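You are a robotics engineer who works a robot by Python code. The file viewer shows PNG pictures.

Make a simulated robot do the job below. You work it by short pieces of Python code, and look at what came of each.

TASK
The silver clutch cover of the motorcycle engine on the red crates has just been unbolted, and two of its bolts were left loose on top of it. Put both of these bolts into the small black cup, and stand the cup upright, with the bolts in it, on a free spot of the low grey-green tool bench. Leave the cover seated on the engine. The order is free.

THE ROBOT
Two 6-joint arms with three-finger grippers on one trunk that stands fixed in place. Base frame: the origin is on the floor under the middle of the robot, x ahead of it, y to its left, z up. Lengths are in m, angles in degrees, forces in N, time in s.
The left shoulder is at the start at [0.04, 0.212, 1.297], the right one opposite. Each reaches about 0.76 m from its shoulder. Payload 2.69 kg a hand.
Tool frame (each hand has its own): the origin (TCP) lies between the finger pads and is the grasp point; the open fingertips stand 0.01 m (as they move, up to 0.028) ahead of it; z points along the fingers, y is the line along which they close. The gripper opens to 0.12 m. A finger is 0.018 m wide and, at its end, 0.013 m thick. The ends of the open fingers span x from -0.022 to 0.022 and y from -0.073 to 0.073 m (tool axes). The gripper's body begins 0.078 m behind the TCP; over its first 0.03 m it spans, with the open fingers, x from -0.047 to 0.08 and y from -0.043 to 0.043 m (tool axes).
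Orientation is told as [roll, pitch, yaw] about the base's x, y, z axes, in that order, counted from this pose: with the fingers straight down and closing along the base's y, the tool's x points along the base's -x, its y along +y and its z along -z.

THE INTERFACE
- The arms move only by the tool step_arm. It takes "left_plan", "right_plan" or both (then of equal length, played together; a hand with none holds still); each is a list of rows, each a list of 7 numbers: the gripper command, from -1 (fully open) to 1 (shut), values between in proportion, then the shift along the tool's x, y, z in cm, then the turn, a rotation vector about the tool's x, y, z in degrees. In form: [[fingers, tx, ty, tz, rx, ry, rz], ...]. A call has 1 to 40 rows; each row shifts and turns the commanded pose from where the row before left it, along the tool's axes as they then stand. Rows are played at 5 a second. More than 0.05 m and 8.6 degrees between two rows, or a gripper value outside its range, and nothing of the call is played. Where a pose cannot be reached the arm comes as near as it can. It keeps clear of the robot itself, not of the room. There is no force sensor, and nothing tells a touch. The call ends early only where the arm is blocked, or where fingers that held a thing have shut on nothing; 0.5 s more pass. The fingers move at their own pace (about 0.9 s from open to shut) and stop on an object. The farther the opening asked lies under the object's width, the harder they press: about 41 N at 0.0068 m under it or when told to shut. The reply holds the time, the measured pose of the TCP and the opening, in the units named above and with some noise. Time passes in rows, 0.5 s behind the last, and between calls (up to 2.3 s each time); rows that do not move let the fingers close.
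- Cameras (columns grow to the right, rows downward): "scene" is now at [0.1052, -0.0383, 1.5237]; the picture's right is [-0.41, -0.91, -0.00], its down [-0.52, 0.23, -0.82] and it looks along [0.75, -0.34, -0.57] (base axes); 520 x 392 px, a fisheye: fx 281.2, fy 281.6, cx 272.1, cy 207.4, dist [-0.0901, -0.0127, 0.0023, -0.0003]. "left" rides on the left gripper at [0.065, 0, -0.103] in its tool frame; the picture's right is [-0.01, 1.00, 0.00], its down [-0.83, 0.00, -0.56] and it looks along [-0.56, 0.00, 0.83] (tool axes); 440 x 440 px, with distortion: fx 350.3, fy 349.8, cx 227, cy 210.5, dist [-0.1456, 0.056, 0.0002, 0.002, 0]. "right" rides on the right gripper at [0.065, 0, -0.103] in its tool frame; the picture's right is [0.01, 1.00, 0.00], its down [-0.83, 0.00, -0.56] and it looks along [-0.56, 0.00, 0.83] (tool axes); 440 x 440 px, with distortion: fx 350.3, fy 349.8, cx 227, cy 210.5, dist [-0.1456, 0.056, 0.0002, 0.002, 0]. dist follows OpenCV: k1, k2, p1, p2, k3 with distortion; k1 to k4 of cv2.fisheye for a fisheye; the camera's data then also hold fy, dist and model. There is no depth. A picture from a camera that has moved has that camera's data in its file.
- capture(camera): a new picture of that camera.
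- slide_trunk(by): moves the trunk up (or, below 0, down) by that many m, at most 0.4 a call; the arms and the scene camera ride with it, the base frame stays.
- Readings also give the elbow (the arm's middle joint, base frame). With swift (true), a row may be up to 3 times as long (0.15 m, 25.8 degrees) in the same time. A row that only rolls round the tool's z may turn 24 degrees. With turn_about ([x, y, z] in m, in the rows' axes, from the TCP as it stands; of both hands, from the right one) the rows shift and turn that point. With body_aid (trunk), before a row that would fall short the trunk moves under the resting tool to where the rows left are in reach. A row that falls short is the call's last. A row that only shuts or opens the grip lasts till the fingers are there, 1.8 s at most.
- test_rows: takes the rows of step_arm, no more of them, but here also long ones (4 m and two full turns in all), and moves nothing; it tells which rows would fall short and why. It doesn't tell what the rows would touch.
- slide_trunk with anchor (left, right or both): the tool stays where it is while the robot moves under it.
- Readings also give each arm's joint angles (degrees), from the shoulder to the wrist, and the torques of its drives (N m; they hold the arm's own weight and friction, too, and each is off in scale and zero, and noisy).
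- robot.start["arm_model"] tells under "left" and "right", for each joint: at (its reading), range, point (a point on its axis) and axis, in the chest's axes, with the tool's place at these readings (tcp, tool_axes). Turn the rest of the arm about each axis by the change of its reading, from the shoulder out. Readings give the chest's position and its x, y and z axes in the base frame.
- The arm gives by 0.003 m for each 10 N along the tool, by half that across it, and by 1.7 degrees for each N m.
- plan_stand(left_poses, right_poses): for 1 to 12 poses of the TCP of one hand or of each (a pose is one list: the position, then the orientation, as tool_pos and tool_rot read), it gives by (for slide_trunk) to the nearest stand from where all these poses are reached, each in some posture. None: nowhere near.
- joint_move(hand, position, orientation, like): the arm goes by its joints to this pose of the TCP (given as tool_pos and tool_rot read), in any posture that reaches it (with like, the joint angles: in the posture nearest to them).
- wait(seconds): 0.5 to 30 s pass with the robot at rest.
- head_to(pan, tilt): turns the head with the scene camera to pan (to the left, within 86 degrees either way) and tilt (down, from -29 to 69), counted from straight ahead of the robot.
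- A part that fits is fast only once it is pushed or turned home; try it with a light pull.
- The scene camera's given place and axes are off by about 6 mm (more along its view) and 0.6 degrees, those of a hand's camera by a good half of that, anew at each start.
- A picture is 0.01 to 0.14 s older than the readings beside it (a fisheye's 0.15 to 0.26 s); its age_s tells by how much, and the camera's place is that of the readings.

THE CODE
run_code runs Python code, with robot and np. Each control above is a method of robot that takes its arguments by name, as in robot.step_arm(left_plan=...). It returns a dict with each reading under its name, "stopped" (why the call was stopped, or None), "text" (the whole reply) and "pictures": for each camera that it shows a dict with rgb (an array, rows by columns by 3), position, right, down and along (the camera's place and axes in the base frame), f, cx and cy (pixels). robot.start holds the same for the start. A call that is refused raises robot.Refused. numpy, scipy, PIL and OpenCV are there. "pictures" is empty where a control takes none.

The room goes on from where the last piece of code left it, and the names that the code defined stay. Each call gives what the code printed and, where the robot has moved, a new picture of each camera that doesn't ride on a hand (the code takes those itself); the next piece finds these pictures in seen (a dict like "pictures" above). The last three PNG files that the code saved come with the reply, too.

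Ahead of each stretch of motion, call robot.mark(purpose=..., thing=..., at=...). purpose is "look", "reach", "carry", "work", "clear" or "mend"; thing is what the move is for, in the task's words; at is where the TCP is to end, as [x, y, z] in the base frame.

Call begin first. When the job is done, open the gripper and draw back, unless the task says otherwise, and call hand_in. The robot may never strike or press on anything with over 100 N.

Request:
begin()

```text
The code runs in /workdir/runs/start0.
t: 0.0
left_tool_pos: [0.5527, 0.2106, 1.0319]
left_tool_rot: [0.0, 0.0, 0.0]
left_grip_width: 0.1197
left_joint angles: [65.0, 0.0, 0.0, 44.5, 0.0, -109.5, 0.0]
left_joint torques: [10.96, 0.75, 0.59, 4.68, -0.18, -0.03, -0.02]
left_elbow: [0.3168, 0.2089, 1.1983]
right_tool_pos: [0.2185, -0.7092, 1.1392]
right_tool_rot: [0.0, -0.1, 0.1]
right_grip_width: 0.1199
right_joint angles: [-34.3, 107.0, 0.0, 27.0, 127.7, -87.6, -58.6]
right_joint torques: [4.75, 16.26, 0.68, -3.95, 0.01, 0.07, -0.17]
right_elbow: [0.1084, -0.4928, 1.3543]
trunk travel left (down, up): [-0.424, 0.074]
chest position: [0.0014, 0.0005, 1.297]
chest axes: [[1.0, -0.0002, -0.0002], [0.0002, 1.0, 0.0002], [0.0002, -0.0002, 1.0]]
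head pan, tilt: [-24.1, 34.7]
at 0 s; pictures: scene
```

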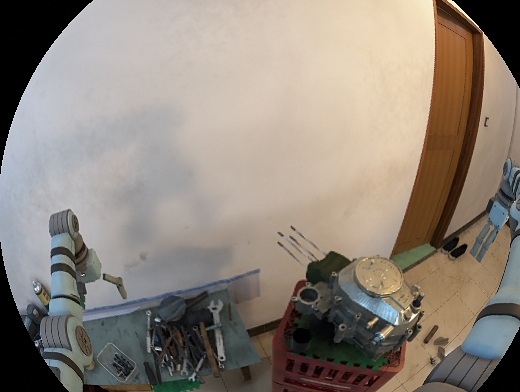

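```python
import json, cv2
from PIL import Image
print({k:v for k,v in robot.start.items() if k not in('pictures',)})
for k,v in robot.start['pictures'].items(): print(k,{a:b for a,b in v.items() if a!='rgb'})
def save(p,name,scale=2,crop=None):
    im=Image.fromarray(np.asarray(p['rgb']).astype(np.uint8))
    if crop: im=im.crop(crop)
    im=im.resize((int(im.width*scale),int(im.height*scale)),Image.LANCZOS); im.save(name)
r=robot.capture(camera='left'); print(r.keys()); save(r['pictures']['left'],'l.png')
r=robot.capture(camera='right'); save(r['pictures']['right'],'r.png')
save(robot.start['pictures']['scene'],'s.png',5,(250,220,450,392))
```

```text
{'stopped': None, 'text': 't: 0.0\nleft_tool_pos: [0.5527, 0.2106, 1.0319]\nleft_tool_rot: [0.0, 0.0, 0.0]\nleft_grip_width: 0.1197\nleft_joint angles: [65.0, 0.0, 0.0, 44.5, 0.0, -109.5, 0.0]\nleft_joint torques: [10.96, 0.75, 0.59, 4.68, -0.18, -0.03, -0.02]\nleft_elbow: [0.3168, 0.2089, 1.1983]\nright_tool_pos: [0.2185, -0.7092, 1.1392]\nright_tool_rot: [0.0, -0.1, 0.1]\nright_grip_width: 0.1199\nright_joint angles: [-34.3, 107.0, 0.0, 27.0, 127.7, -87.6, -58.6]\nright_joint torques: [4.75, 16.26, 0.68, -3.95, 0.01, 0.07, -0.17]\nright_elbow: [0.1084, -0.4928, 1.3543]\ntrunk travel left (down, up): [-0.424, 0.074]\nchest position: [0.0014, 0.0005, 1.297]\nchest axes: [[1.0, -0.0002, -0.0002], [0.0002, 1.0, 0.0002], [0.0002, -0.0002, 1.0]]\nhead pan, tilt: [-24.1, 34.7]', 't': 0.0, 'left_tool_pos': [0.5527, 0.2106, 1.0319], 'left_tool_rot': [0.0, 0.0, 0.0], 'left_grip_width': 0.1197, 'left_joint angles': [65.0, 0.0, 0.0, 44.5, 0.0, -109.5, 0.0], 'left_joint torques': [10.96, 0.75, 0.59, 4.68, -0.18, -0.03, -0.02], 'left_elbow': [0.3168, 0.2089, 1.1983], 'right_tool_pos': [0.2185, -0.7092, 1.1392], 'right_tool_rot': [0.0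, -0.1, 0.1], 'right_grip_width': 0.1199, 'right_joint angles': [-34.3, 107.0, 0.0, 27.0, 127.7, -87.6, -58.6], 'right_joint torques': [4.75, 16.26, 0.68, -3.95, 0.01, 0.07, -0.17], 'right_elbow': [0.1084, -0.4928, 1.3543], 'trunk travel left (down, up)': [-0.424, 0.074], 'chest position': [0.0014, 0.0005, 1.297], 'chest axes': [[1.0, -0.0002, -0.0002], [0.0002, 1.0, 0.0002], [0.0002, -0.0002, 1.0]], 'head pan, tilt': [-24.1, 34.7], 'arm_model': {'left': {'at': [65.0, 0.0, 0.0, 44.52, -0.01, -109.52, -0.01], 'range': [[-66.0, 170.0], [-23.0, 147.0], [0.0, 0.0], [2.0, 144.0], [-164.0, 164.0], [-115.0, 115.0], [-172.0, 172.0]], 'point': [[0.0398, 0.1477, 0.0001], [0.0398, 0.2124, 0.0001], [0.1195, 0.2123, -0.0371], [0.3172, 0.2123, -0.0987], [0.3985, 0.2123, -0.0992], [0.5515, 0.2123, -0.0449], [0.5516, 0.2123, -0.0999]], 'axis': [[0.0, -1.0, 0.0002], [0.4225, 0.0002, 0.9064], [0.0, 0.0, 0.0], [0.0, -1.0, 0.0002], [-0.9425, 0.0, -0.3343], [0.0, -1.0, 0.0001], [-0.0003, 0.0001, 1.0]], 'slides': [False, False, False, False, False, False, False], 'tcp': [0.5516, 0.2123, -0.2653], 'tool_axes': [[-1.0, 0.0002, -0.0003], [0.0002, 1.0, -0.0001], [0.0003, -0.0001, -1.0]]}, 'right': {'at': [-34.26, 107.02, 0.0, 26.98, 127.73, -87.58, -58.56], 'range': [[-66.0, 170.0], [-23.0, 147.0], [0.0, 0.0], [2.0, 144.0], [-164.0, 164.0], [-115.0, 115.0], [-172.0, 172.0]], 'point': [[0.0398, -0.1471, 0.0001], [0.0398, -0.2118, 0.0002], [0.0542, -0.2958, 0.0214], [0.111, -0.492, 0.0555], [0.1325, -0.5692, 0.0694], [0.2173, -0.7076, 0.063], [0.2173, -0.7077, 0.008]], 'axis': [[0.0, -1.0, 0.0002], [-0.8265, 0.0001, 0.5629], [0.0, 0.0, 0.0], [0.5382, 0.2928, 0.7903], [0.5218, -0.8521, -0.0396], [-0.8528, -0.5222, 0.0], [0.0013, -0.0021, -1.0]], 'slides': [False, False, False, False, False, False, False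], 'tcp': [0.2175, -0.7081, -0.1574], 'tool_axes': [[-1.0, -0.0008, -0.0013], [-0.0008, 1.0, -0.0021], [0.0013, -0.0021, -1.0]]}}}
scene {'position': array([ 0.1052, -0.0383,  1.5237]), 'right': array([-4.081e-01, -9.129e-01, -1.000e-04]), 'down': array([-0.5201,  0.2326, -0.8218]), 'along': array([ 0.7503, -0.3353, -0.5697]), 'f': 281.2, 'cx': 272.1, 'cy': 207.4, 'fy': 281.6, 'dist': array([-0.0901, -0.0127,  0.0023, -0.0003]), 'model': 'fisheye', 'age_s': 0.184}
right {'position': array([ 0.1542, -0.7096,  1.2416]), 'right': array([-5.4e-03,  1.0e+00, -7.0e-04]), 'down': array([0.8308, 0.0049, 0.5565]), 'along': array([ 0.5565,  0.0025, -0.8308]), 'f': 350.3, 'cx': 227.0, 'cy': 210.5, 'fy': 349.8, 'dist': array([-0.1456,  0.056 ,  0.0002,  0.002 ,  0.    ]), 'model': 'radial', 'age_s': 0.029}
left {'position': array([0.4882, 0.211 , 1.1342]), 'right': array([ 4.9e-03,  1.0e+00, -8.0e-04]), 'down': array([ 0.8319, -0.0036,  0.5549]), 'along': array([ 0.5549, -0.0033, -0.8319]), 'f': 350.3, 'cx': 227.0, 'cy': 210.5, 'fy': 349.8, 'dist': array([-0.1456,  0.056 ,  0.0002,  0.002 ,  0.    ]), 'model': 'radial', 'age_s': 0.022}
dict_keys(['stopped', 'text', 'taken', 'pictures'])
at 0 s; pictures: l.png, r.png, s.png
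```

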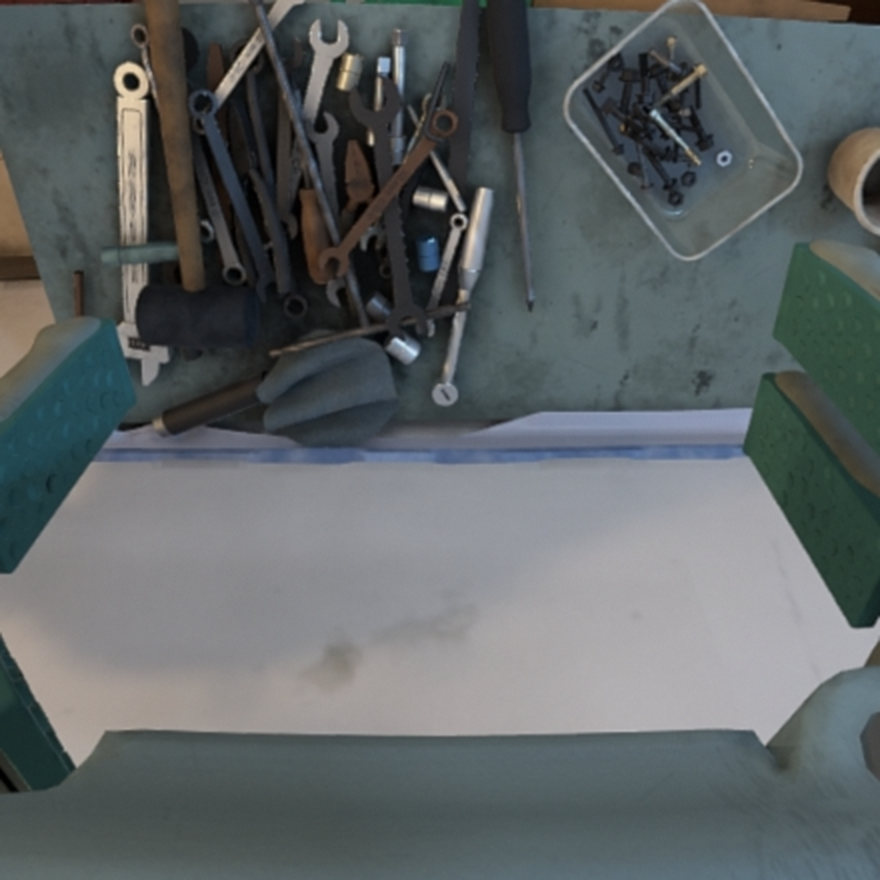

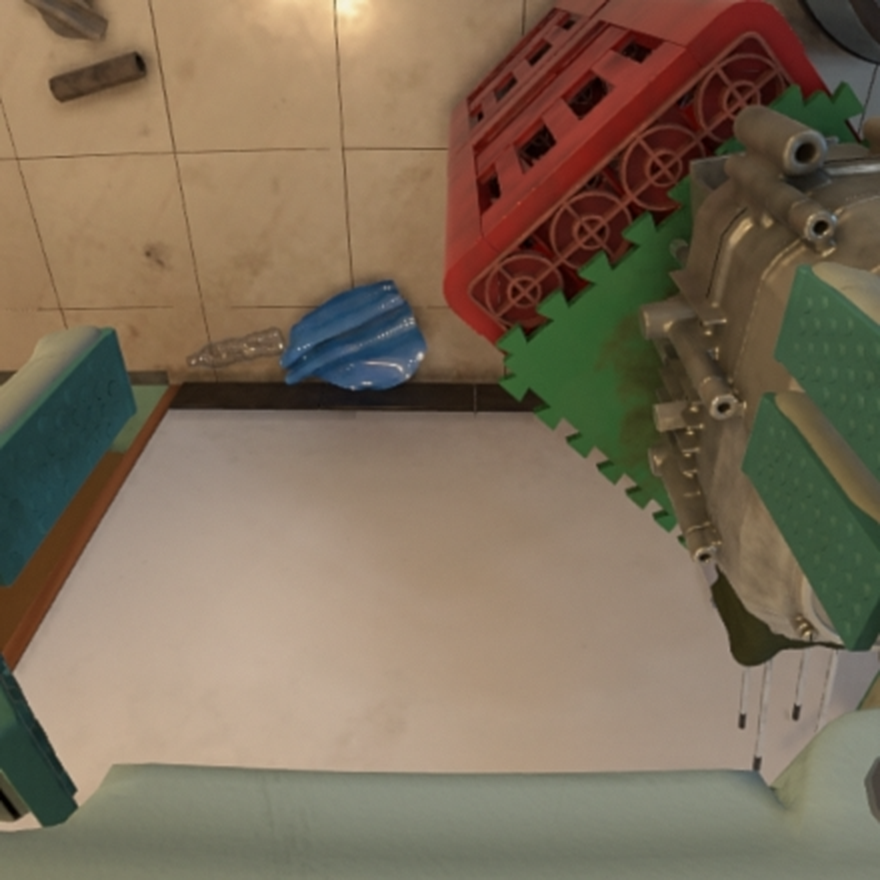

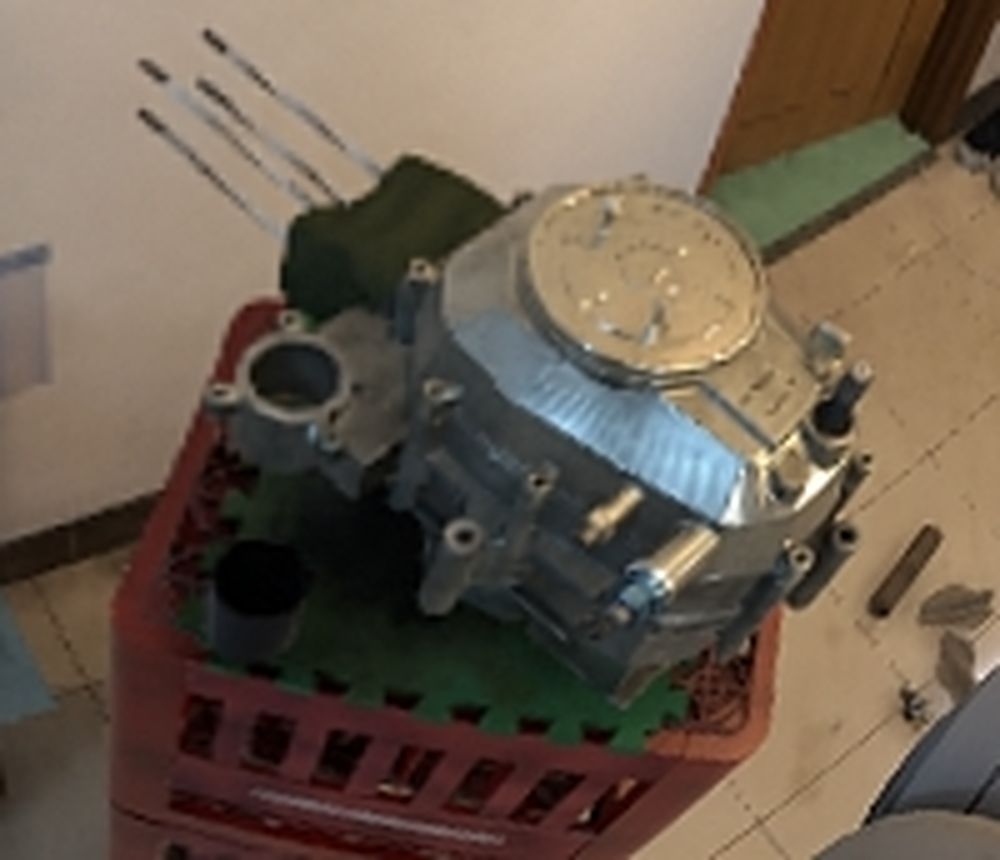

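```python
from scipy.spatial.transform import Rotation as Rot
def K(p): return np.array([[p['f'],0,p['cx']],[0,p['fy'],p['cy']],[0,0,1.]])
def Rc(p): return np.stack([p['right'],p['down'],p['along']],1)
def ray(p,u,v):
    pt=np.array([[[u,v]]],float)
    if p['model']=='fisheye': n=cv2.fisheye.undistortPoints(pt,K(p),np.array(p['dist']))[0,0]
    else: n=cv2.undistortPointsIter(pt,K(p),np.array(p['dist']),None,None,(3,50,1e-9))[0,0]
    d=Rc(p)@np.array([n[0],n[1],1.]); return np.array(p['position']),d/np.linalg.norm(d)
def proj(p,X):
    X=np.atleast_2d(np.array(X,float)); c=(X-p['position'])@Rc(p)
    if p['model']=='fisheye': o=cv2.fisheye.projectPoints(c.reshape(-1,1,3),np.zeros(3),np.zeros(3),K(p),np.array(p['dist']))[0]
    else: o=cv2.projectPoints(c.reshape(-1,1,3),np.zeros(3),np.zeros(3),K(p),np.array(p['dist']))[0]
    return o.reshape(-1,2)
def atz(p,u,v,z):
    o,d=ray(p,u,v); return o+d*(z-o[2])/d[2]
def tri(obs):
    A=np.zeros((3,3));b=np.zeros(3);rs=[ray(*o) for o in obs]
    for o,d in rs:
        M=np.eye(3)-np.outer(d,d);A+=M;b+=M@o
    X=np.linalg.solve(A,b)
    return X,[round(float(np.linalg.norm(np.cross(X-o,d))),4) for o,d in rs]
np.set_printoptions(precision=4,suppress=True)
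S0=robot.start['pictures']['scene'];L0=robot.start['pictures']['left'];R0=robot.start['pictures']['right']
robot.mark(purpose='look',thing='engine, cup and tool bench',at=robot.start['right_tool_pos'])
r=robot.head_to(pan=-30,tilt=60); print(r['text'])
S1=robot.capture(camera='scene')['pictures']['scene']; save(S1,'s.png',2.5)
```

```text
t: 1.3
left_tool_pos: [0.5527, 0.2108, 1.0319]
left_tool_rot: [0.0, 0.0, 0.0]
left_grip_width: 0.1197
left_joint angles: [65.0, 0.0, 0.0, 44.5, 0.0, -109.5, 0.0]
left_joint torques: [10.75, 0.8, 0.49, 4.76, -0.17, -0.03, 0.01]
left_elbow: [0.3168, 0.2089, 1.1983]
right_tool_pos: [0.2187, -0.7092, 1.1392]
right_tool_rot: [0.0, -0.1, 0.1]
right_grip_width: 0.1199
right_joint angles: [-34.3, 107.0, 0.0, 27.0, 127.7, -87.6, -58.6]
right_joint torques: [4.59, 16.18, 0.8, -3.91, 0.06, 0.08, -0.13]
right_elbow: [0.1084, -0.4928, 1.3543]
trunk travel left (down, up): [-0.424, 0.074]
chest position: [0.0015, 0.0005, 1.297]
chest axes: [[1.0, 0.0, -0.0002], [0.0, 1.0, 0.0003], [0.0002, -0.0003, 1.0]]
head pan, tilt: [-29.9, 60.0]
at 1 s; pictures: scene, s.png
```

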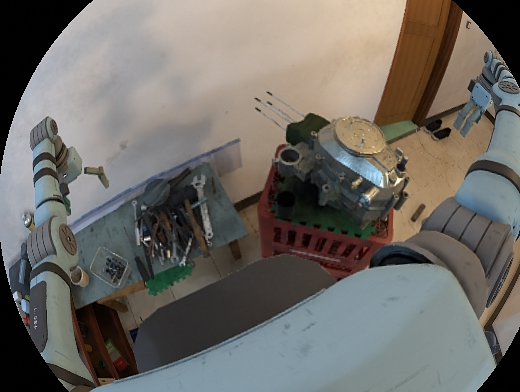

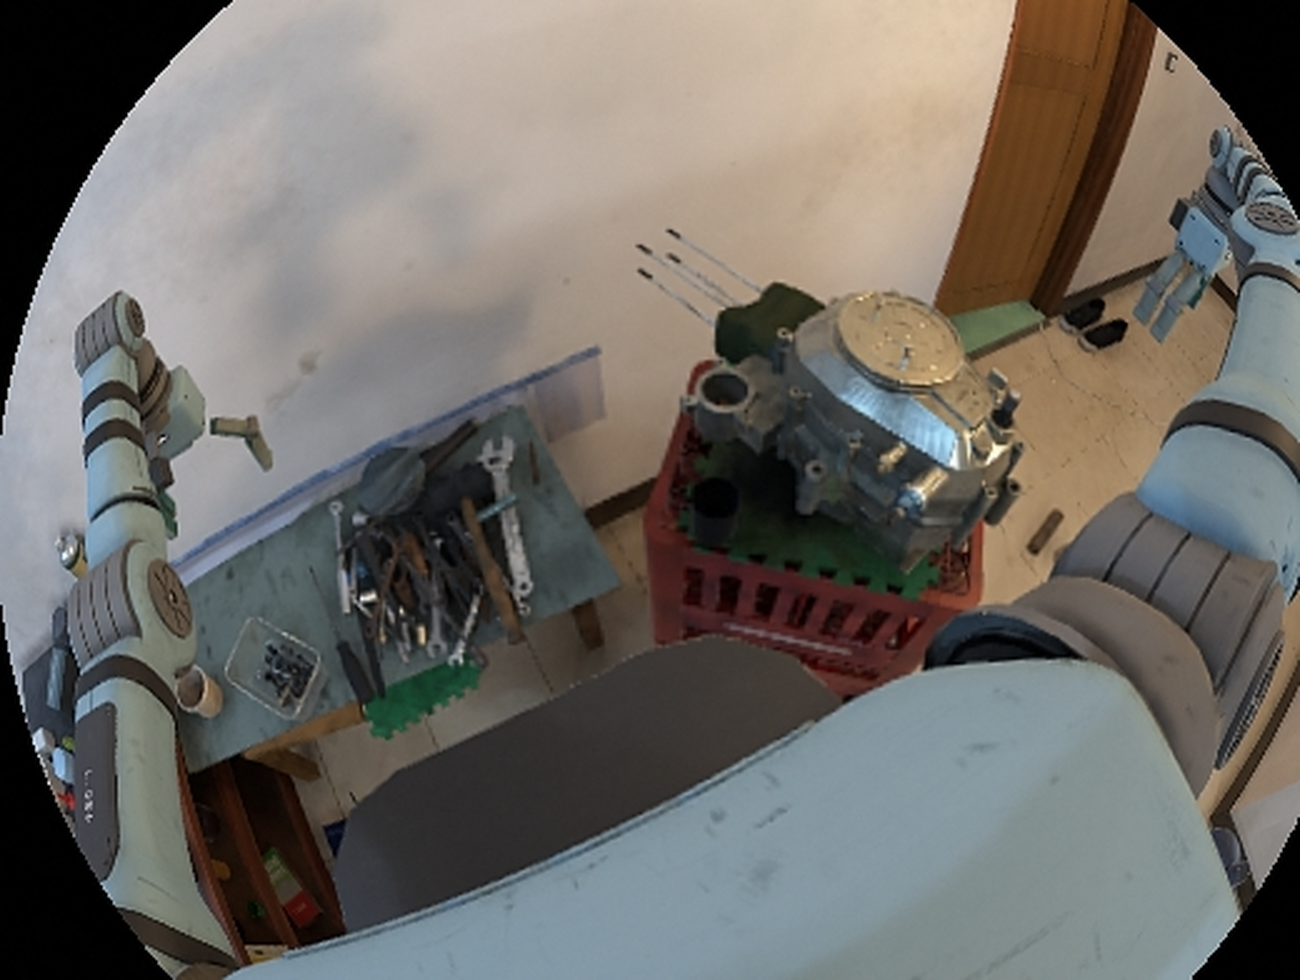

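```python
def cap(c,n=4):
    ps=[robot.capture(camera=c)['pictures'][c] for _ in range(n)]
    p=dict(ps[-1]); p['rgb']=np.mean([q['rgb'].astype(float) for q in ps],0)
    for k in('position','right','down','along'): p[k]=np.mean([q[k] for q in ps],0)
    return p
S1=cap('scene',6);L0=cap('left');R0=cap('right')
print({a:b for a,b in S1.items() if a!='rgb'})
for n,a,b in[('ratchet',(445,393),(336,509)),('wrench ring',(131,78),(524,607)),('sd tip',(531,308),(311,567))]:
    print(n,tri([(L0,a[0]/2-.25,a[1]/2-.25),(S1,b[0]/2.5-.3,b[1]/2.5-.3)]))
for n,a,b in[('tube',(806,152),(1014,487)),('hole',(821,227),(992,493)),('hole2',(722,405),(1021,447)),('pipe',(98,76),(1045,532))]:
    print(n,tri([(R0,a[0]/2-.25,a[1]/2-.25),(S1,b[0]/2.5-.3,b[1]/2.5-.3)]))
def gam(p,g=.6):
    q=dict(p);q['rgb']=255*(np.asarray(p['rgb'],float)/255)**g;return q
save(gam(S1,.7),'s.png',6,(250,90,420,260))
save(gam(S1,.8),'s2.png',5,(60,130,260,320))
```

```text
{'position': array([ 0.0807, -0.0351,  1.4873]), 'right': array([-0.4987, -0.8668, -0.0001]), 'down': array([-0.7505,  0.4319, -0.5003]), 'along': array([ 0.4336, -0.2494, -0.8659]), 'f': 281.2, 'cx': 272.1, 'cy': 207.4, 'fy': 281.6, 'dist': array([-0.0901, -0.0127,  0.0023, -0.0003]), 'model': 'fisheye', 'age_s': 0.178}
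ratchet (array([0.8232, 0.1969, 0.5948]), [0.0064, 0.0064])
wrench ring (array([ 0.5409, -0.0358,  0.5578]), [0.0097, 0.0097])
sd tip (array([0.7313, 0.2669, 0.6098]), [0.0067, 0.0067])
tube (array([ 0.2247, -0.5404,  0.9036]), [0.0013, 0.0013])
hole (array([ 0.2498, -0.5197,  0.8949]), [0.0127, 0.0127])
hole2 (array([ 0.2899, -0.5746,  0.9491]), [0.0428, 0.0428])
pipe (array([ 0.2904, -1.3184, -0.0106]), [0.0033, 0.0033])
at 1 s; pictures: s.png, s2.png
```

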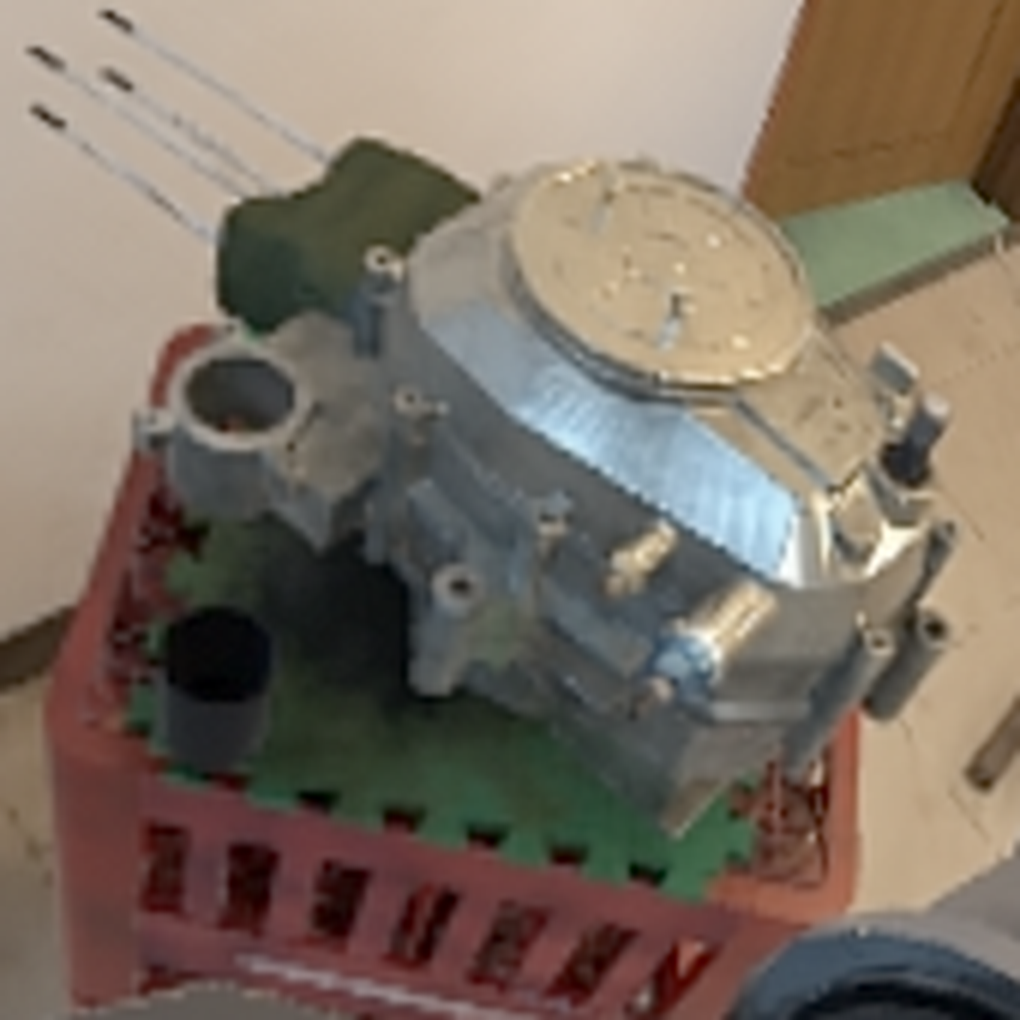

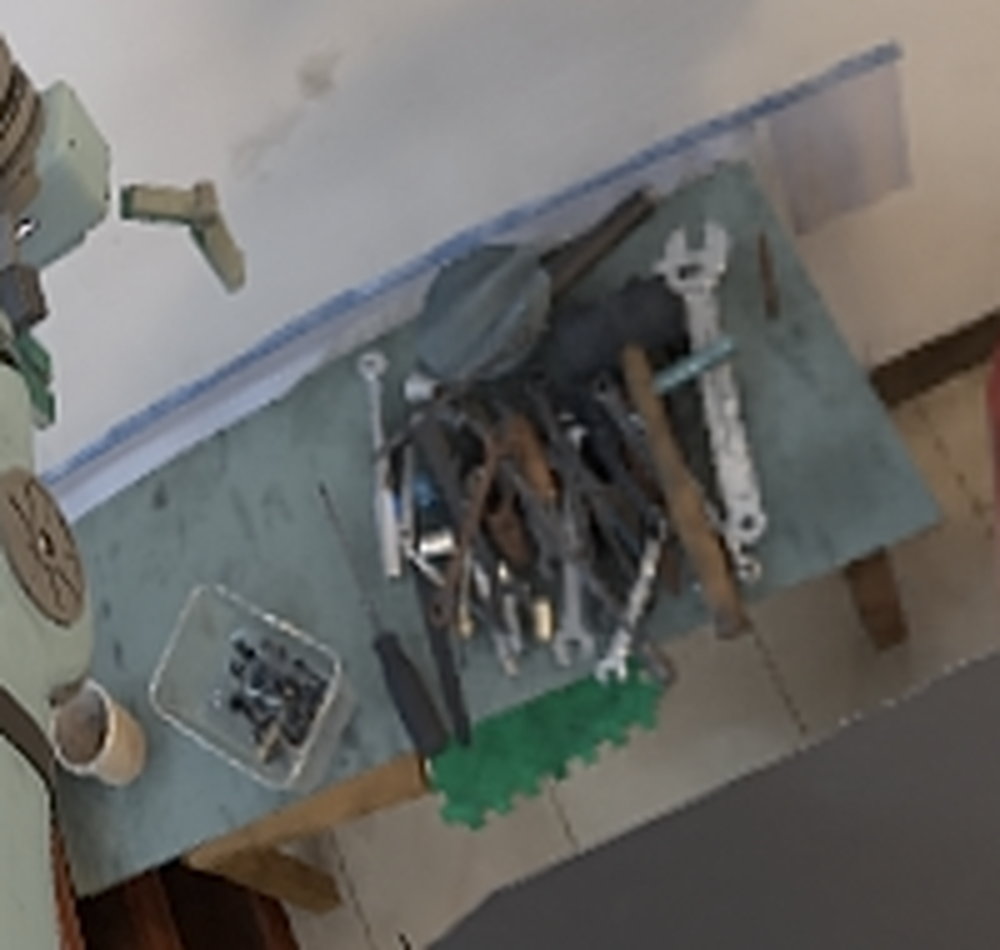

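```python
def c1(u,v): return (250+(u+.5)/6-.5,90+(v+.5)/6-.5)
def c2(u,v): return (60+(u+.5)/5-.5,130+(v+.5)/5-.5)
for z in(.96,1.0,1.04):
    print(z,[atz(S1,*c1(*a),z) for a in[(660,275),(603,210),(672,325),(512,240),(812,310)]])
for z in(.7,.75,.8,.85):
    print(z,[atz(S1,*c1(*a),z) for a in[(217,655),(163,655),(272,655),(210,775)]])
for z in(.55,.58):
    print(z,[atz(S1,*c2(*a),z) for a in[(942,520),(745,160),(765,520),(840,490),(772,315),(80,893)]])
save(gam(R0,.7),'r.png',4,(200,0,440,400))
# crate corner / mat corner
print(tri([(R0,845/2,84/2),(S1,*c1(700,897))]))
for a,b in [((742,728),(30,50)),((757,770),(105,15)),((796,718),(35,110)),((742,728),(105,72))]:
    print(tri([(R0,a[0]/2,a[1]/2),(S1,*c1(*b))]))
```

```text
0.96 [array([ 0.4232, -0.5119,  0.96  ]), array([ 0.47  , -0.5159,  0.96  ]), array([ 0.396 , -0.4949,  0.96  ]), array([ 0.4728, -0.4605,  0.96  ]), array([ 0.3725, -0.5697,  0.96  ])]
1.0 [array([ 0.3973, -0.4757,  1.    ]), array([ 0.4405, -0.4794,  1.    ]), array([ 0.3721, -0.46  ,  1.    ]), array([ 0.4431, -0.4282,  1.    ]), array([ 0.3504, -0.5291,  1.    ])]
1.04 [array([ 0.3713, -0.4395,  1.04  ]), array([ 0.411, -0.443,  1.04 ]), array([ 0.3481, -0.4251,  1.04  ]), array([ 0.4133, -0.3959,  1.04  ]), array([ 0.3282, -0.4886,  1.04  ])]
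0.7 [array([ 0.481 , -0.3173,  0.7   ]), array([ 0.4958, -0.2915,  0.7   ]), array([ 0.4659, -0.3436,  0.7   ]), array([ 0.4193, -0.2754,  0.7   ])]
0.75 [array([ 0.4556, -0.2993,  0.75  ]), array([ 0.4694, -0.2752,  0.75  ]), array([ 0.4415, -0.324 ,  0.75  ]), array([ 0.3978, -0.2602,  0.75  ])]
0.8 [array([ 0.4302, -0.2814,  0.8   ]), array([ 0.4431, -0.259 ,  0.8   ]), array([ 0.417 , -0.3044,  0.8   ]), array([ 0.3763, -0.2449,  0.8   ])]
0.85 [array([ 0.4047, -0.2635,  0.85  ]), array([ 0.4167, -0.2427,  0.85  ]), array([ 0.3925, -0.2848,  0.85  ]), array([ 0.3548, -0.2297,  0.85  ])]
0.55 [array([ 0.498 , -0.1729,  0.55  ]), array([ 0.8917, -0.1785,  0.55  ]), array([ 0.5631, -0.0562,  0.55  ]), array([ 0.5575, -0.1172,  0.55  ]), array([ 0.7274, -0.1355,  0.55  ]), array([0.5383, 0.6664, 0.55  ])]
0.58 [array([ 0.4846, -0.1684,  0.58  ]), array([ 0.8657, -0.1739,  0.58  ]), array([ 0.5476, -0.0555,  0.58  ]), array([ 0.5423, -0.1146,  0.58  ]), array([ 0.7067, -0.1323,  0.58  ]), array([0.5237, 0.6439, 0.58  ])]
(array([ 0.213 , -0.4422,  0.741 ]), [0.003, 0.003])
(array([ 0.838 , -0.3969,  0.8348]), [0.0112, 0.0112])
(array([ 0.7813, -0.4181,  0.9033]), [0.0009, 0.0009])
(array([ 0.7704, -0.365 ,  0.857 ]), [0.002, 0.002])
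(array([ 0.7824, -0.4182,  0.8576]), [0.0013, 0.0013])
at 1 s; pictures: r.png
```

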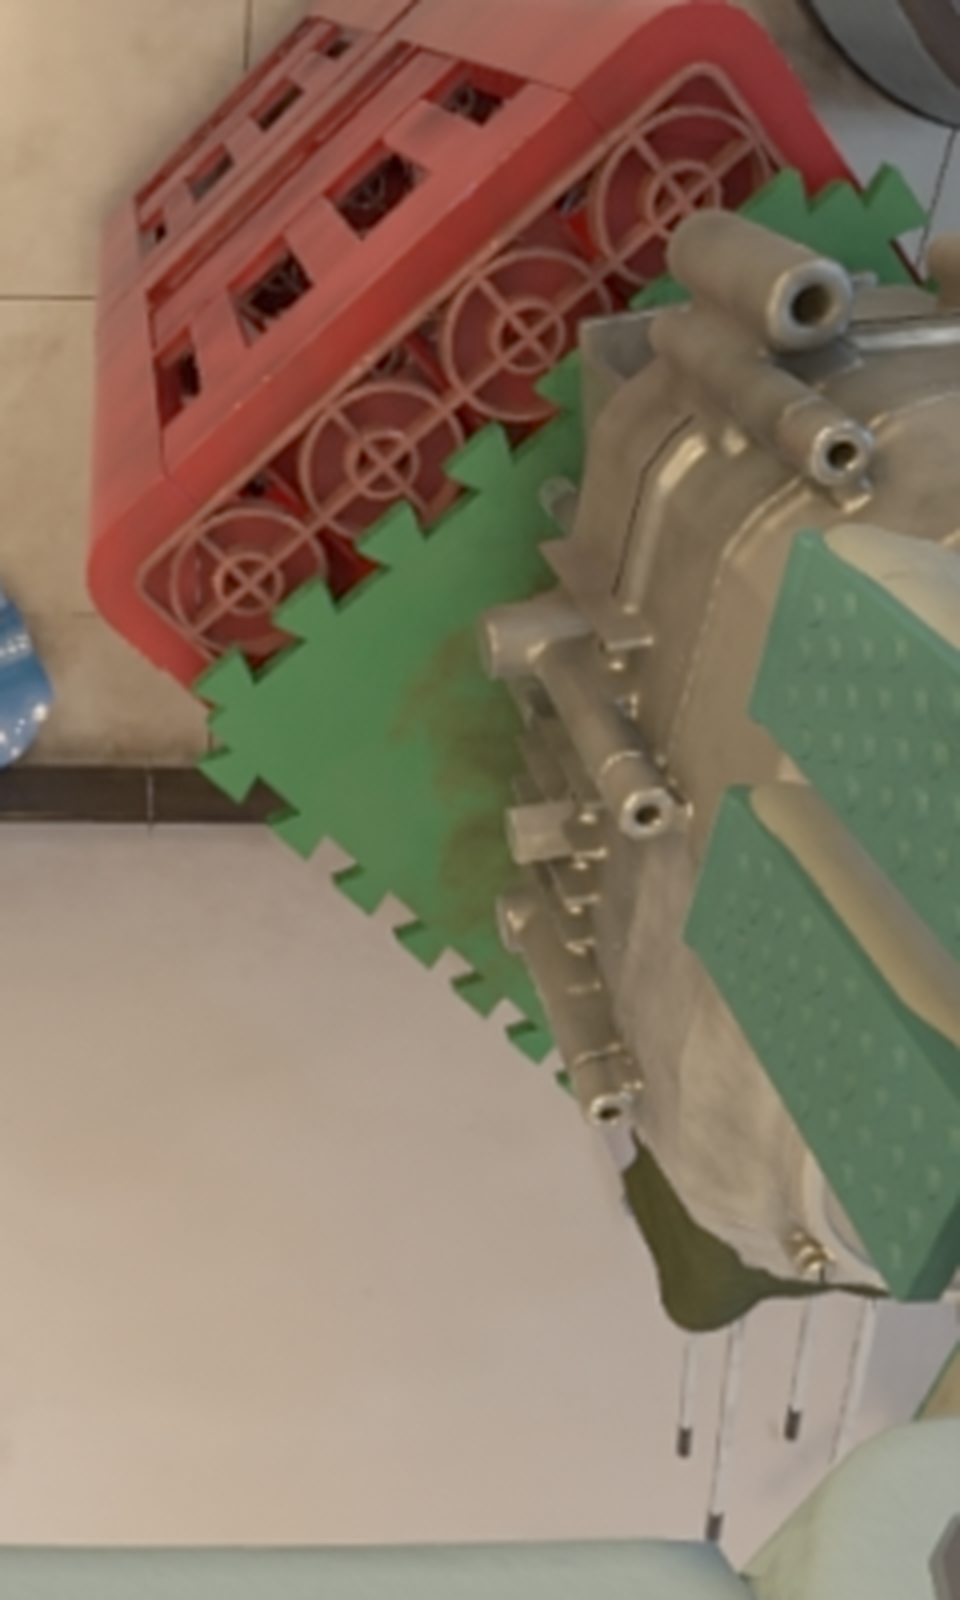

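```python
RB=np.diag([-1.,1,-1])
def RM(rpy): return Rot.from_euler('xyz',rpy,degrees=True).as_matrix()@RB
def RPY(R): return Rot.from_matrix(R@RB).as_euler('xyz',degrees=True)
from scipy.spatial.transform import Slerp
from scipy.interpolate import PchipInterpolator
state=dict(r)
def pose(h='right'): return np.array(state[h+'_tool_pos']),np.array(state[h+'_tool_rot'])
def G(w): return float(np.clip(1-2*w/0.12,-1,1))
def path(p0,e0,g0,wps,v=0.035,w=6.5,nmin=3):
    # wps: (pos,rpy,grip); smooth curve through the waypoints, eased at both ends
    P=np.array([np.r_[p0,e0,g0]]+[np.r_[a,b,c] for a,b,c in wps],float)
    d=[max(np.linalg.norm(P[i+1,:3]-P[i,:3])/v,np.degrees(Rot.from_matrix(RM(P[i,3:6]).T@RM(P[i+1,3:6])).magnitude())/w,.3) for i in range(len(P)-1)]
    s=np.r_[0,np.cumsum(d)];f=PchipInterpolator(s,P,axis=0)
    n=max(nmin,int(np.ceil(s[-1]+2)))
    sp=np.minimum(1,np.minimum(np.arange(1,n+1),np.arange(n,0,-1))/3.)
    return f(np.r_[0,np.cumsum(sp)]/sp.sum()*s[-1])
def rows_of(Q):
    out=[]
    for a,b in zip(Q[:-1],Q[1:]):
        Ra,Rb=RM(a[3:6]),RM(b[3:6])
        out.append([float(np.clip(b[6],-1,1))]+(Ra.T@(b[:3]-a[:3])*100).tolist()+Rot.from_matrix(Ra.T@Rb).as_rotvec(degrees=True).tolist())
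    return out
grip={'right':-1.,'left':-1.}
def plan(wps,h='right',**k):
    p,e=pose(h);return rows_of(path(p,e,grip[h],wps,**k))
def run(rows,h='right',**k):
    global state
    r=robot.step_arm(**{h+'_plan':rows},**k);state=dict(r);grip[h]=rows[-1][0]
    print('stopped',r['stopped'],'t',r['t'],r[h+'_tool_pos'],r[h+'_tool_rot'],'w',r[h+'_grip_width'],'q',r[h+'_joint angles'],'tau',r[h+'_joint torques'],'chest',r['chest position'])
    return r
for a,b in[((665,348),(680,298)),((597,232),(612,190))]:
    A,B=atz(S1,*c1(*a),1.0),atz(S1,*c1(*b),1.0);d=B-A;print(A,B,np.linalg.norm(d),np.degrees(np.arctan2(d[1],d[0])))
print(tri([(R0,402.5,313.7),(S1,*c1(640,160))]), tri([(R0,722/2,405/2),(S1,*c1(945,530))]))
print([atz(S1,*c1(240,395),z) for z in(.85,.9,.93)])
rows=plan([([.372,-.46,1.12],[0,0,-52],G(.05))])
print(len(rows),robot.test_rows(right_plan=rows)['text'])
for ps in([[.425,-.277,.82,0,0,-40]],[[.425,-.277,.785,0,0,-40],[.44,-.48,1.0,0,0,-52],[.44,-.48,1.08,0,0,-52]],[[.55,-.115,.62,0,0,0]],[[.55,-.115,.62,0,-30,0]],[[.55,-.115,.62,0,-45,0]],[[.425,-.277,.785,0,-30,0]]):
    print(ps,robot.plan_stand(right_poses=ps)['text'])
```

```text
[ 0.3634 -0.448   1.    ] [ 0.3826 -0.4746  1.    ] 0.032771978146415394 -54.074986963297555
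[ 0.4305 -0.4671  1.    ] [ 0.4492 -0.4927  1.    ] 0.031731414654669214 -53.91897979451555
(array([ 0.4547, -0.5161,  1.0013]), [0.0034, 0.0034]) (array([ 0.2923, -0.5737,  0.9476]), [0.0418, 0.0418])
[array([ 0.5289, -0.3531,  0.85  ]), array([ 0.4937, -0.3281,  0.9   ]), array([ 0.4726, -0.3132,  0.93  ])]
11 every row is in reach
[[0.425, -0.277, 0.82, 0, 0, -40]] by: 0.0
[[0.425, -0.277, 0.785, 0, 0, -40], [0.44, -0.48, 1.0, 0, 0, -52], [0.44, -0.48, 1.08, 0, 0, -52]] by: -0.1
[[0.55, -0.115, 0.62, 0, 0, 0]] by: None
[[0.55, -0.115, 0.62, 0, -30, 0]] by: -0.2
[[0.55, -0.115, 0.62, 0, -45, 0]] by: None
[[0.425, -0.277, 0.785, 0, -30, 0]] by: 0.0
at 1 s; pictures: scene
```

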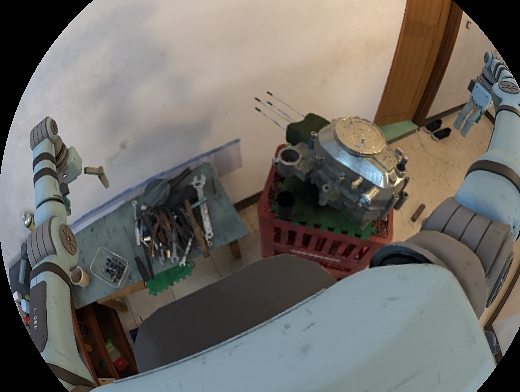

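```python
print([atz(S1,*c1(905,470),z) for z in(.96,.98,1.0)],[atz(S1,*c1(935,408),z) for z in(1.0,1.02,1.04)])
rows=plan([([.325,-.418,1.115],[0,-30,-38],G(.04))])
t=robot.test_rows(right_plan=rows)['text'];print(len(rows),t)
if t.startswith('every'):
    robot.mark(purpose='reach',thing='nearer bolt on the clutch cover',at=[.35,-.44,1.04])
    run(rows)
    R1=cap('right');save(R1,'r.png',2.4)
```

```text
[array([ 0.2798, -0.5416,  0.96  ]), array([ 0.2722, -0.5224,  0.98  ]), array([ 0.2647, -0.5032,  1.    ])] [array([ 0.2821, -0.5438,  1.    ]), array([ 0.2738, -0.5229,  1.02  ]), array([ 0.2655, -0.502 ,  1.04  ])]
11 right hand would fall short: row 2, 3, 4, 5, 6, 7, 8, 9, 10, 11 (row 2: the arm can't take that pose from this posture; short by 0.01 m and 2.0 degrees; the last pose is in reach with the trunk moved by -0.1 m; with body_aid the robot looks for a place from which the rows are in reach)
at 1 s; pictures: scene
```

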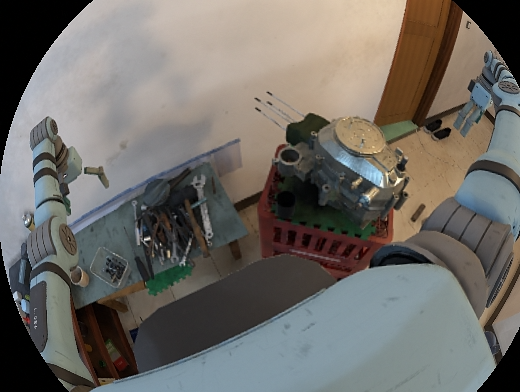

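```python
from scipy.optimize import least_squares
AM=robot.start['arm_model']
def fk(q,h='right',cz=None,full=False):
    m=AM[h];R=np.eye(3);t=np.zeros(3);pts=[]
    c=np.array(state['chest position']);
    if cz is not None:c=np.array([c[0],c[1],cz])
    for i in range(7):
        a=np.array(m['axis'][i]);p=np.array(m['point'][i]);pts.append(R@p+t+c)
        if not a.any():continue
        Ri=cv2.Rodrigues(a/np.linalg.norm(a)*np.radians(q[i]-m['at'][i]))[0]
        t=t+R@(p-Ri@p);R=R@Ri
    P=R@np.array(m['tcp'])+t+c;RR=R@np.array(m['tool_axes']).T
    return (P,RR,pts) if full else (P,RR)
IDX=[0,1,3,4,5,6]
def ik(p,R,q0,h='right',cz=None):
    rg=np.array(AM[h]['range'])[IDX]
    def f(x):
        q=np.zeros(7);q[IDX]=x;P,RR=fk(q,h,cz)
        return np.r_[(P-p)*1000,np.degrees(Rot.from_matrix(RR.T@R).as_rotvec())*3]
    s=least_squares(f,np.clip(np.array(q0,float)[IDX],rg[:,0]+.01,rg[:,1]-.01),bounds=(rg[:,0],rg[:,1]),max_nfev=60)
    q=np.zeros(7);q[IDX]=s.x;return q,np.linalg.norm(s.fun)
rng=np.random.default_rng(0)
def allik(p,R,h='right',cz=None,n=20):
    rg=np.array(AM[h]['range']);out=[]
    for _ in range(n):
        q,e=ik(np.array(p),R,rg[:,0]+(rg[:,1]-rg[:,0])*rng.random(7),h,cz)
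        if e<.5 and not any(np.abs(q-o).max()<2 for o in out):out.append(q)
    return [o.round(0).tolist() for o in out]
for p,e in[([.2187,-.7092,1.139],[0,0,0]),([.363,-.448,1.12],[0,0,-38]),([.363,-.448,1.03],[0,0,-38]),([.43,-.467,1.03],[0,0,-38]),([.425,-.277,.84],[0,0,-38]),([.325,-.418,1.115],[0,-30,-38]),([.35,-.44,1.04],[0,-30,-38]),([.42,-.46,1.04],[0,-30,-38]),([.425,-.277,.84],[0,-30,-20]),([.425,-.277,.79],[0,-30,0])]:
    print(p,e,allik(p,RM(e)))
```

```text
[0.2187, -0.7092, 1.139] [0, 0, 0] [[78.0, 72.0, 0.0, 23.0, 12.0, -109.0, -68.0], [-39.0, 108.0, 0.0, 24.0, -48.0, 88.0, 119.0], [-39.0, 108.0, 0.0, 23.0, 133.0, -88.0, -61.0]]
[0.363, -0.448, 1.12] [0, 0, -38] [[-27.0, 128.0, 0.0, 95.0, 126.0, -60.0, 43.0]]
[0.363, -0.448, 1.03] [0, 0, -38] [[-43.0, 128.0, 0.0, 95.0, 124.0, -44.0, 44.0]]
[0.43, -0.467, 1.03] [0, 0, -38] [[-58.0, 140.0, 0.0, 70.0, 153.0, -48.0, 21.0], [-58.0, 140.0, 0.0, 70.0, -27.0, 48.0, -159.0]]
[0.425, -0.277, 0.84] [0, 0, -38] [[24.0, 10.0, 0.0, 75.0, 9.0, -100.0, 35.0]]
[0.325, -0.418, 1.115] [0, -30, -38] []
[0.35, -0.44, 1.04] [0, -30, -38] [[-10.0, 80.0, 0.0, 129.0, 47.0, -82.0, 79.0], [-23.0, 100.0, 0.0, 129.0, 49.0, -65.0, 95.0], [-23.0, 99.0, 0.0, 129.0, -131.0, 65.0, -85.0], [-10.0, 81.0, 0.0, 129.0, -133.0, 82.0, -101.0]]
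[0.42, -0.46, 1.04] [0, -30, -38] [[-42.0, 129.0, 0.0, 111.0, -123.0, 35.0, -72.0], [17.0, 51.0, 0.0, 111.0, -147.0, 100.0, -132.0], [17.0, 51.0, 0.0, 111.0, 33.0, -100.0, 48.0], [-42.0, 129.0, 0.0, 111.0, 57.0, -35.0, 108.0]]
[0.425, -0.277, 0.84] [0, -30, -20] [[3.0, 6.0, 0.0, 100.0, -5.0, -74.0, 21.0]]
[0.425, -0.277, 0.79] [0, -30, 0] [[1.0, 11.0, 0.0, 88.0, 12.0, -59.0, -1.0]]
at 1 s; pictures: none, as the robot has not moved
```

```python
qA=[17,40,0,111,20,-95,48]
for th in(25,30,35,40):
  for yaw in(-40,-55,-70,-85):
    R=RM([0,-th,yaw]);s=f'{th} {yaw}: '
    for b in([.363,-.448,1.015],[.43,-.467,1.015]):
        for back in(.025,.11):
            p=np.array(b)-R[:,2]*back
            q,e=ik(p,R,qA);s+=f'{q[IDX].round(0).astype(int).tolist()}{"" if e<.5 else "X%d"%e} '
    print(s)
```

```text
25 -40: [1, 69, 124, 49, -94, 69] [5, 90, 135, 68, -91, 84]X1 [22, 48, 106, 34, -105, 45] [27, 58, 118, 48, -115, 56]X6 
25 -55: [12, 53, 122, 37, -114, 72] [17, 69, 134, 60, -115, 88]X14 [27, 40, 103, 21, -114, 53] [26, 56, 119, 45, -115, 69]X28 
25 -70: [13, 53, 121, 36, -115, 84]X16 [18, 68, 132, 60, -115, 101]X36 [29, 36, 100, 13, -115, 62]X12 [27, 53, 117, 42, -115, 80]X49 
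25 -85: [13, 53, 118, 37, -115, 97]X33 [19, 67, 129, 60, -115, 112]X56 [33, 31, 92, 3, -115, 71]X24 [28, 50, 113, 39, -115, 90]X68 
30 -40: [-4, 71, 128, 44, -90, 74] [1, 90, 141, 61, -92, 90]X4 [17, 49, 111, 31, -102, 49] [23, 57, 124, 44, -115, 59]X2 
30 -55: [9, 51, 126, 29, -114, 72] [14, 69, 140, 54, -115, 91]X16 [24, 39, 108, 16, -112, 54] [23, 55, 124, 40, -115, 70]X27 
30 -70: [10, 50, 124, 28, -115, 83]X19 [15, 68, 137, 55, -115, 102]X41 [28, 32, 103, 4, -115, 60]X9 [24, 51, 122, 35, -115, 80]X52 
30 -85: [11, 51, 121, 30, -115, 95]X38 [16, 67, 133, 56, -115, 113]X64 [33, 26, 93, -10, -115, 67]X20 [26, 46, 116, 29, -115, 87]X74 
35 -40: [-9, 72, 132, 36, -89, 79] [-2, 90, 144, 55, -92, 94]X9 [13, 49, 115, 26, -98, 51] [18, 57, 130, 38, -114, 62] 
35 -55: [7, 48, 129, 21, -114, 70] [10, 68, 144, 48, -115, 93]X19 [20, 37, 111, 10, -110, 54] [19, 52, 129, 32, -115, 70]X27 
35 -70: [8, 46, 126, 17, -115, 79]X21 [11, 67, 141, 49, -115, 103]X48 [27, 29, 105, -5, -115, 58]X3 [21, 47, 125, 25, -115, 76]X55 
35 -85: [9, 44, 123, 16, -115, 89]X43 [13, 66, 136, 51, -115, 113]X73 [32, 22, 95, -19, -115, 64]X13 [35, 6, 104, -48, -115, 50]X47 
40 -40: [-12, 70, 135, 28, -88, 81] [-4, 88, 144, 51, -93, 93]X24 [9, 49, 118, 21, -95, 54] [12, 57, 136, 32, -111, 65] 
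40 -55: [4, 44, 132, 11, -113, 67] [8, 66, 144, 43, -115, 90]X28 [17, 35, 115, 3, -107, 53] [15, 48, 133, 21, -115, 67]X27 
40 -70: [8, 32, 127, -8, -115, 65]X19 [8, 65, 144, 42, -115, 102]X55 [25, 25, 107, -13, -113, 55] [27, 8, 119, -43, -115, 38]X32 
40 -85: [16, 16, 116, -35, -115, 61]X30 [10, 64, 139, 45, -115, 112]X83 [31, 19, 96, -26, -115, 62]X4 [34, 4, 105, -52, -115, 49]X32
at 1 s; pictures: none, as the robot has not moved
```

```python
q0=np.array(state['right_joint angles'])
for cz in(1.297,1.35):
  for p in([.325,-.418,1.10],[.335,-.42,1.095],[.345,-.425,1.10],[.35,-.42,1.11]):
    for yaw in(-32,-38):
        q,e=ik(np.array(p),RM([0,-30,yaw]),qA,cz=cz);print(cz,p,yaw,q.round(0),round(e,1))
q1,e=ik(np.array([.335,-.42,1.10]),RM([0,-30,-36]),qA)
for s in np.linspace(0,1,11):
    P,R,pts=fk(q0+(q1-q0)*s,full=True);print(round(s,1),P,RPY(R).round(0),'tip',P+R[:,2]*.012,'elbow',pts[3])
print(robot.plan_stand(right_poses=[[.335,-.42,1.10,0,-30,-36],[.353,-.441,1.036,0,-30,-36],[.42,-.46,1.036,0,-30,-36]])['text'])
```

```text
1.297 [0.325, -0.418, 1.1] -32 [ -1.  90.   0. 139.  60. -88.  82.] 14.0
1.297 [0.325, -0.418, 1.1] -38 [ -2.  90.   0. 139.  59. -89.  88.] 7.1
1.297 [0.335, -0.42, 1.095] -32 [ -3.  90.   0. 136.  59. -85.  81.] 10.1
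1.297 [0.335, -0.42, 1.095] -38 [ -3.  90.   0. 137.  58. -87.  87.] 3.1
1.297 [0.345, -0.425, 1.1] -32 [ -1.  90.   0. 134.  60. -84.  78.] 7.2
1.297 [0.345, -0.425, 1.1] -38 [ -2.  90.   0. 135.  59. -85.  84.] 0.4
1.297 [0.35, -0.42, 1.11] -32 [  1.  90.   0. 134.  62. -84.  77.] 2.9
1.297 [0.35, -0.42, 1.11] -38 [  11.   74.    0.  134.   56. -103.   74.] 0.0
1.35 [0.325, -0.418, 1.1] -32 [-17.  90.   0. 137.  47. -78.  87.] 10.1
1.35 [0.325, -0.418, 1.1] -38 [-17.  90.   0. 138.  47. -80.  93.] 3.1
1.35 [0.335, -0.42, 1.095] -32 [-17.  90.   0. 135.  47. -75.  86.] 5.5
1.35 [0.335, -0.42, 1.095] -38 [-11.  81.   0. 135.  46. -85.  84.] 0.0
1.35 [0.345, -0.425, 1.1] -32 [-16.  90.   0. 133.  49. -74.  83.] 3.3
1.35 [0.345, -0.425, 1.1] -38 [ -5.  75.   0. 133.  46. -90.  78.] 0.0
1.35 [0.35, -0.42, 1.11] -32 [-13.  90.   0. 133.  51. -75.  82.] 0.2
1.35 [0.35, -0.42, 1.11] -38 [  1.  70.   0. 133.  46. -97.  74.] 0.0
0.0 [ 0.2187 -0.7075  1.1393] [-0.  0.  0.] tip [ 0.2187 -0.7075  1.1273] elbow [ 0.1125 -0.4915  1.3524]
0.1 [ 0.2188 -0.6822  1.112 ] [ 2.  6. -6.] tip [ 0.2177 -0.6816  1.1001] elbow [ 0.1049 -0.4939  1.3492]
0.2 [ 0.2214 -0.6568  1.0903] [  1.  11. -10.] tip [ 0.2193 -0.6562  1.0785] elbow [ 0.0979 -0.4961  1.3453]
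0.3 [ 0.227  -0.632   1.0737] [ -2.  14. -14.] tip [ 0.2242 -0.6317  1.0621] elbow [ 0.0916 -0.498   1.3407]
0.4 [ 0.2362 -0.6075  1.0619] [ -6.  14. -18.] tip [ 0.233  -0.6078  1.0503] elbow [ 0.0859 -0.4997  1.3355]
0.5 [ 0.2492 -0.5827  1.0547] [-10.  12. -21.] tip [ 0.2461 -0.5838  1.0431] elbow [ 0.081  -0.5011  1.3299]
0.6 [ 0.2656 -0.5564  1.0522] [-14.   7. -24.] tip [ 0.2632 -0.5585  1.0407] elbow [ 0.0769 -0.5023  1.3237]
0.7 [ 0.2846 -0.5276  1.0551] [-16.  -1. -26.] tip [ 0.2833 -0.5306  1.0435] elbow [ 0.0736 -0.5032  1.3172]
0.8 [ 0.3045 -0.4953  1.0638] [-15. -10. -28.] tip [ 0.3049 -0.4989  1.0523] elbow [ 0.0712 -0.5038  1.3105]
0.9 [ 0.3231 -0.4587  1.0787] [-10. -20. -31.] tip [ 0.3255 -0.4626  1.0676] elbow [ 0.0696 -0.5042  1.3035]
1.0 [ 0.3376 -0.4178  1.0999] [ -1. -30. -36.] tip [ 0.3423 -0.4215  1.0895] elbow [ 0.069  -0.5043  1.2964]
by: -0.2
at 1 s; pictures: scene
```

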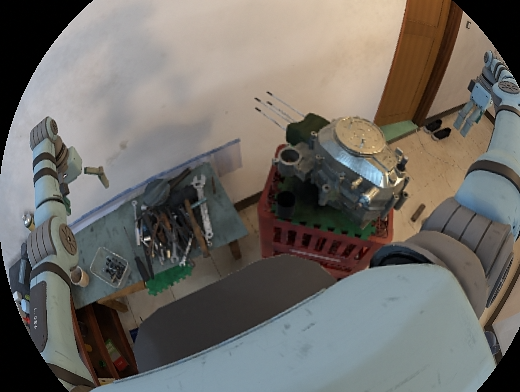

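```python
cz=1.362
for p,e_ in(([.335,-.415,1.115],[0,-28,-44]),([.34,-.42,1.12],[0,-28,-44]),([.345,-.43,1.08],[0,-30,-45]),([.354,-.439,1.036],[0,-30,-45]),([.421,-.458,1.036],[0,-30,-45]),([.41,-.44,1.10],[0,-30,-45]),([.39,-.33,1.08],[0,-30,-25]),([.41,-.27,1.0],[0,-30,-15]),([.41,-.27,.84],[0,-30,-15]),([.425,-.277,.79],[0,-30,-10])):
    q,e=ik(np.array(p),RM(e_),qA,cz=cz);print(p,e_,q.round(0),round(e,1),robot.plan_stand(right_poses=[[p[0],p[1],p[2]-.065]+e_])['text'])
q1,e=ik(np.array([.338,-.418,1.118]),RM([0,-28,-44]),qA,cz=cz)
for s in np.linspace(0,1,11):
    P,R,pts=fk(q0+(q1-q0)*s,cz=cz,full=True);print(round(s,1),P,RPY(R).round(0),'tips',P+R@[0,.073,.012],P+R@[0,-.073,.012])
```

```text
[0.335, -0.415, 1.115] [0, -28, -44] [   2.   65.    0.  135.   44. -105.   78.] 0.0 by: 0.0
[0.34, -0.42, 1.12] [0, -28, -44] [   4.   66.    0.  133.   45. -104.   77.] 0.0 by: 0.0
[0.345, -0.43, 1.08] [0, -30, -45] [ -3.  60.   0. 129.  35. -99.  73.] 0.0 by: 0.0
[0.354, -0.439, 1.036] [0, -30, -45] [ -5.  52.   0. 122.  26. -94.  66.] 0.0 by: 0.0
[0.421, -0.458, 1.036] [0, -30, -45] [ 12.  41.   0. 105.  19. -95.  49.] 0.0 by: 0.0
[0.41, -0.44, 1.1] [0, -30, -45] [  18.   44.    0.  115.   25. -109.   53.] 0.0 by: 0.0
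[0.39, -0.33, 1.08] [0, -30, -25] [  11.   27.    0.  131.   16. -114.   36.] 0.0 by: 0.0
[0.41, -0.27, 1.0] [0, -30, -15] [  5.   9.   0. 121.   1. -97.  17.] 0.0 by: 0.0
[0.41, -0.27, 0.84] [0, -30, -15] [ -1.   5.   0.  88.  -3. -58.  17.] 0.0 by: 0.0
[0.425, -0.277, 0.79] [0, -30, -10] [  5.   7.   0.  68.   1. -44.  10.] 0.0 by: -0.1
0.0 [ 0.2187 -0.7075  1.2043] [-0.  0.  0.] tips [ 0.2186 -0.6345  1.1922] [ 0.2188 -0.7805  1.1924]
0.1 [ 0.2012 -0.6782  1.1629] [ 4.  8. -6.] tips [ 0.2079 -0.6048  1.1566] [ 0.1915 -0.7495  1.1455]
0.2 [ 0.1898 -0.6484  1.1292] [  5.  15. -10.] tips [ 0.2016 -0.5755  1.1242] [ 0.1725 -0.718   1.1111]
0.3 [ 0.1854 -0.6197  1.1023] [  3.  20. -14.] tips [ 0.2002 -0.5475  1.0949] [ 0.163  -0.6885  1.0871]
0.4 [ 0.1888 -0.5926  1.0813] [ -1.  22. -17.] tips [ 0.2052 -0.5215  1.0689] [ 0.1635 -0.6614  1.0715]
0.5 [ 0.2005 -0.5668  1.0662] [ -7.  21. -20.] tips [ 0.2183 -0.4975  1.0474] [ 0.1736 -0.6356  1.0628]
0.6 [ 0.2202 -0.541   1.0577] [-11.  16. -23.] tips [ 0.2408 -0.4746  1.0325] [ 0.1916 -0.6092  1.0604]
0.7 [ 0.2468 -0.514   1.0571] [-15.   8. -26.] tips [ 0.2729 -0.4515  1.0274] [ 0.2151 -0.5805  1.0638]
0.8 [ 0.2777 -0.4846  1.0661] [-15.  -3. -30.] tips [ 0.3126 -0.4266  1.0361] [ 0.2411 -0.5485  1.073 ]
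0.9 [ 0.3096 -0.4524  1.0862] [-10. -16. -35.] tips [ 0.3549 -0.3991  1.0622] [ 0.2672 -0.513   1.0876]
1.0 [ 0.338 -0.418  1.118] [ -0. -28. -44.] tips [ 0.3928 -0.3694  1.1074] [ 0.2913 -0.4744  1.1074]
at 1 s; pictures: scene
```

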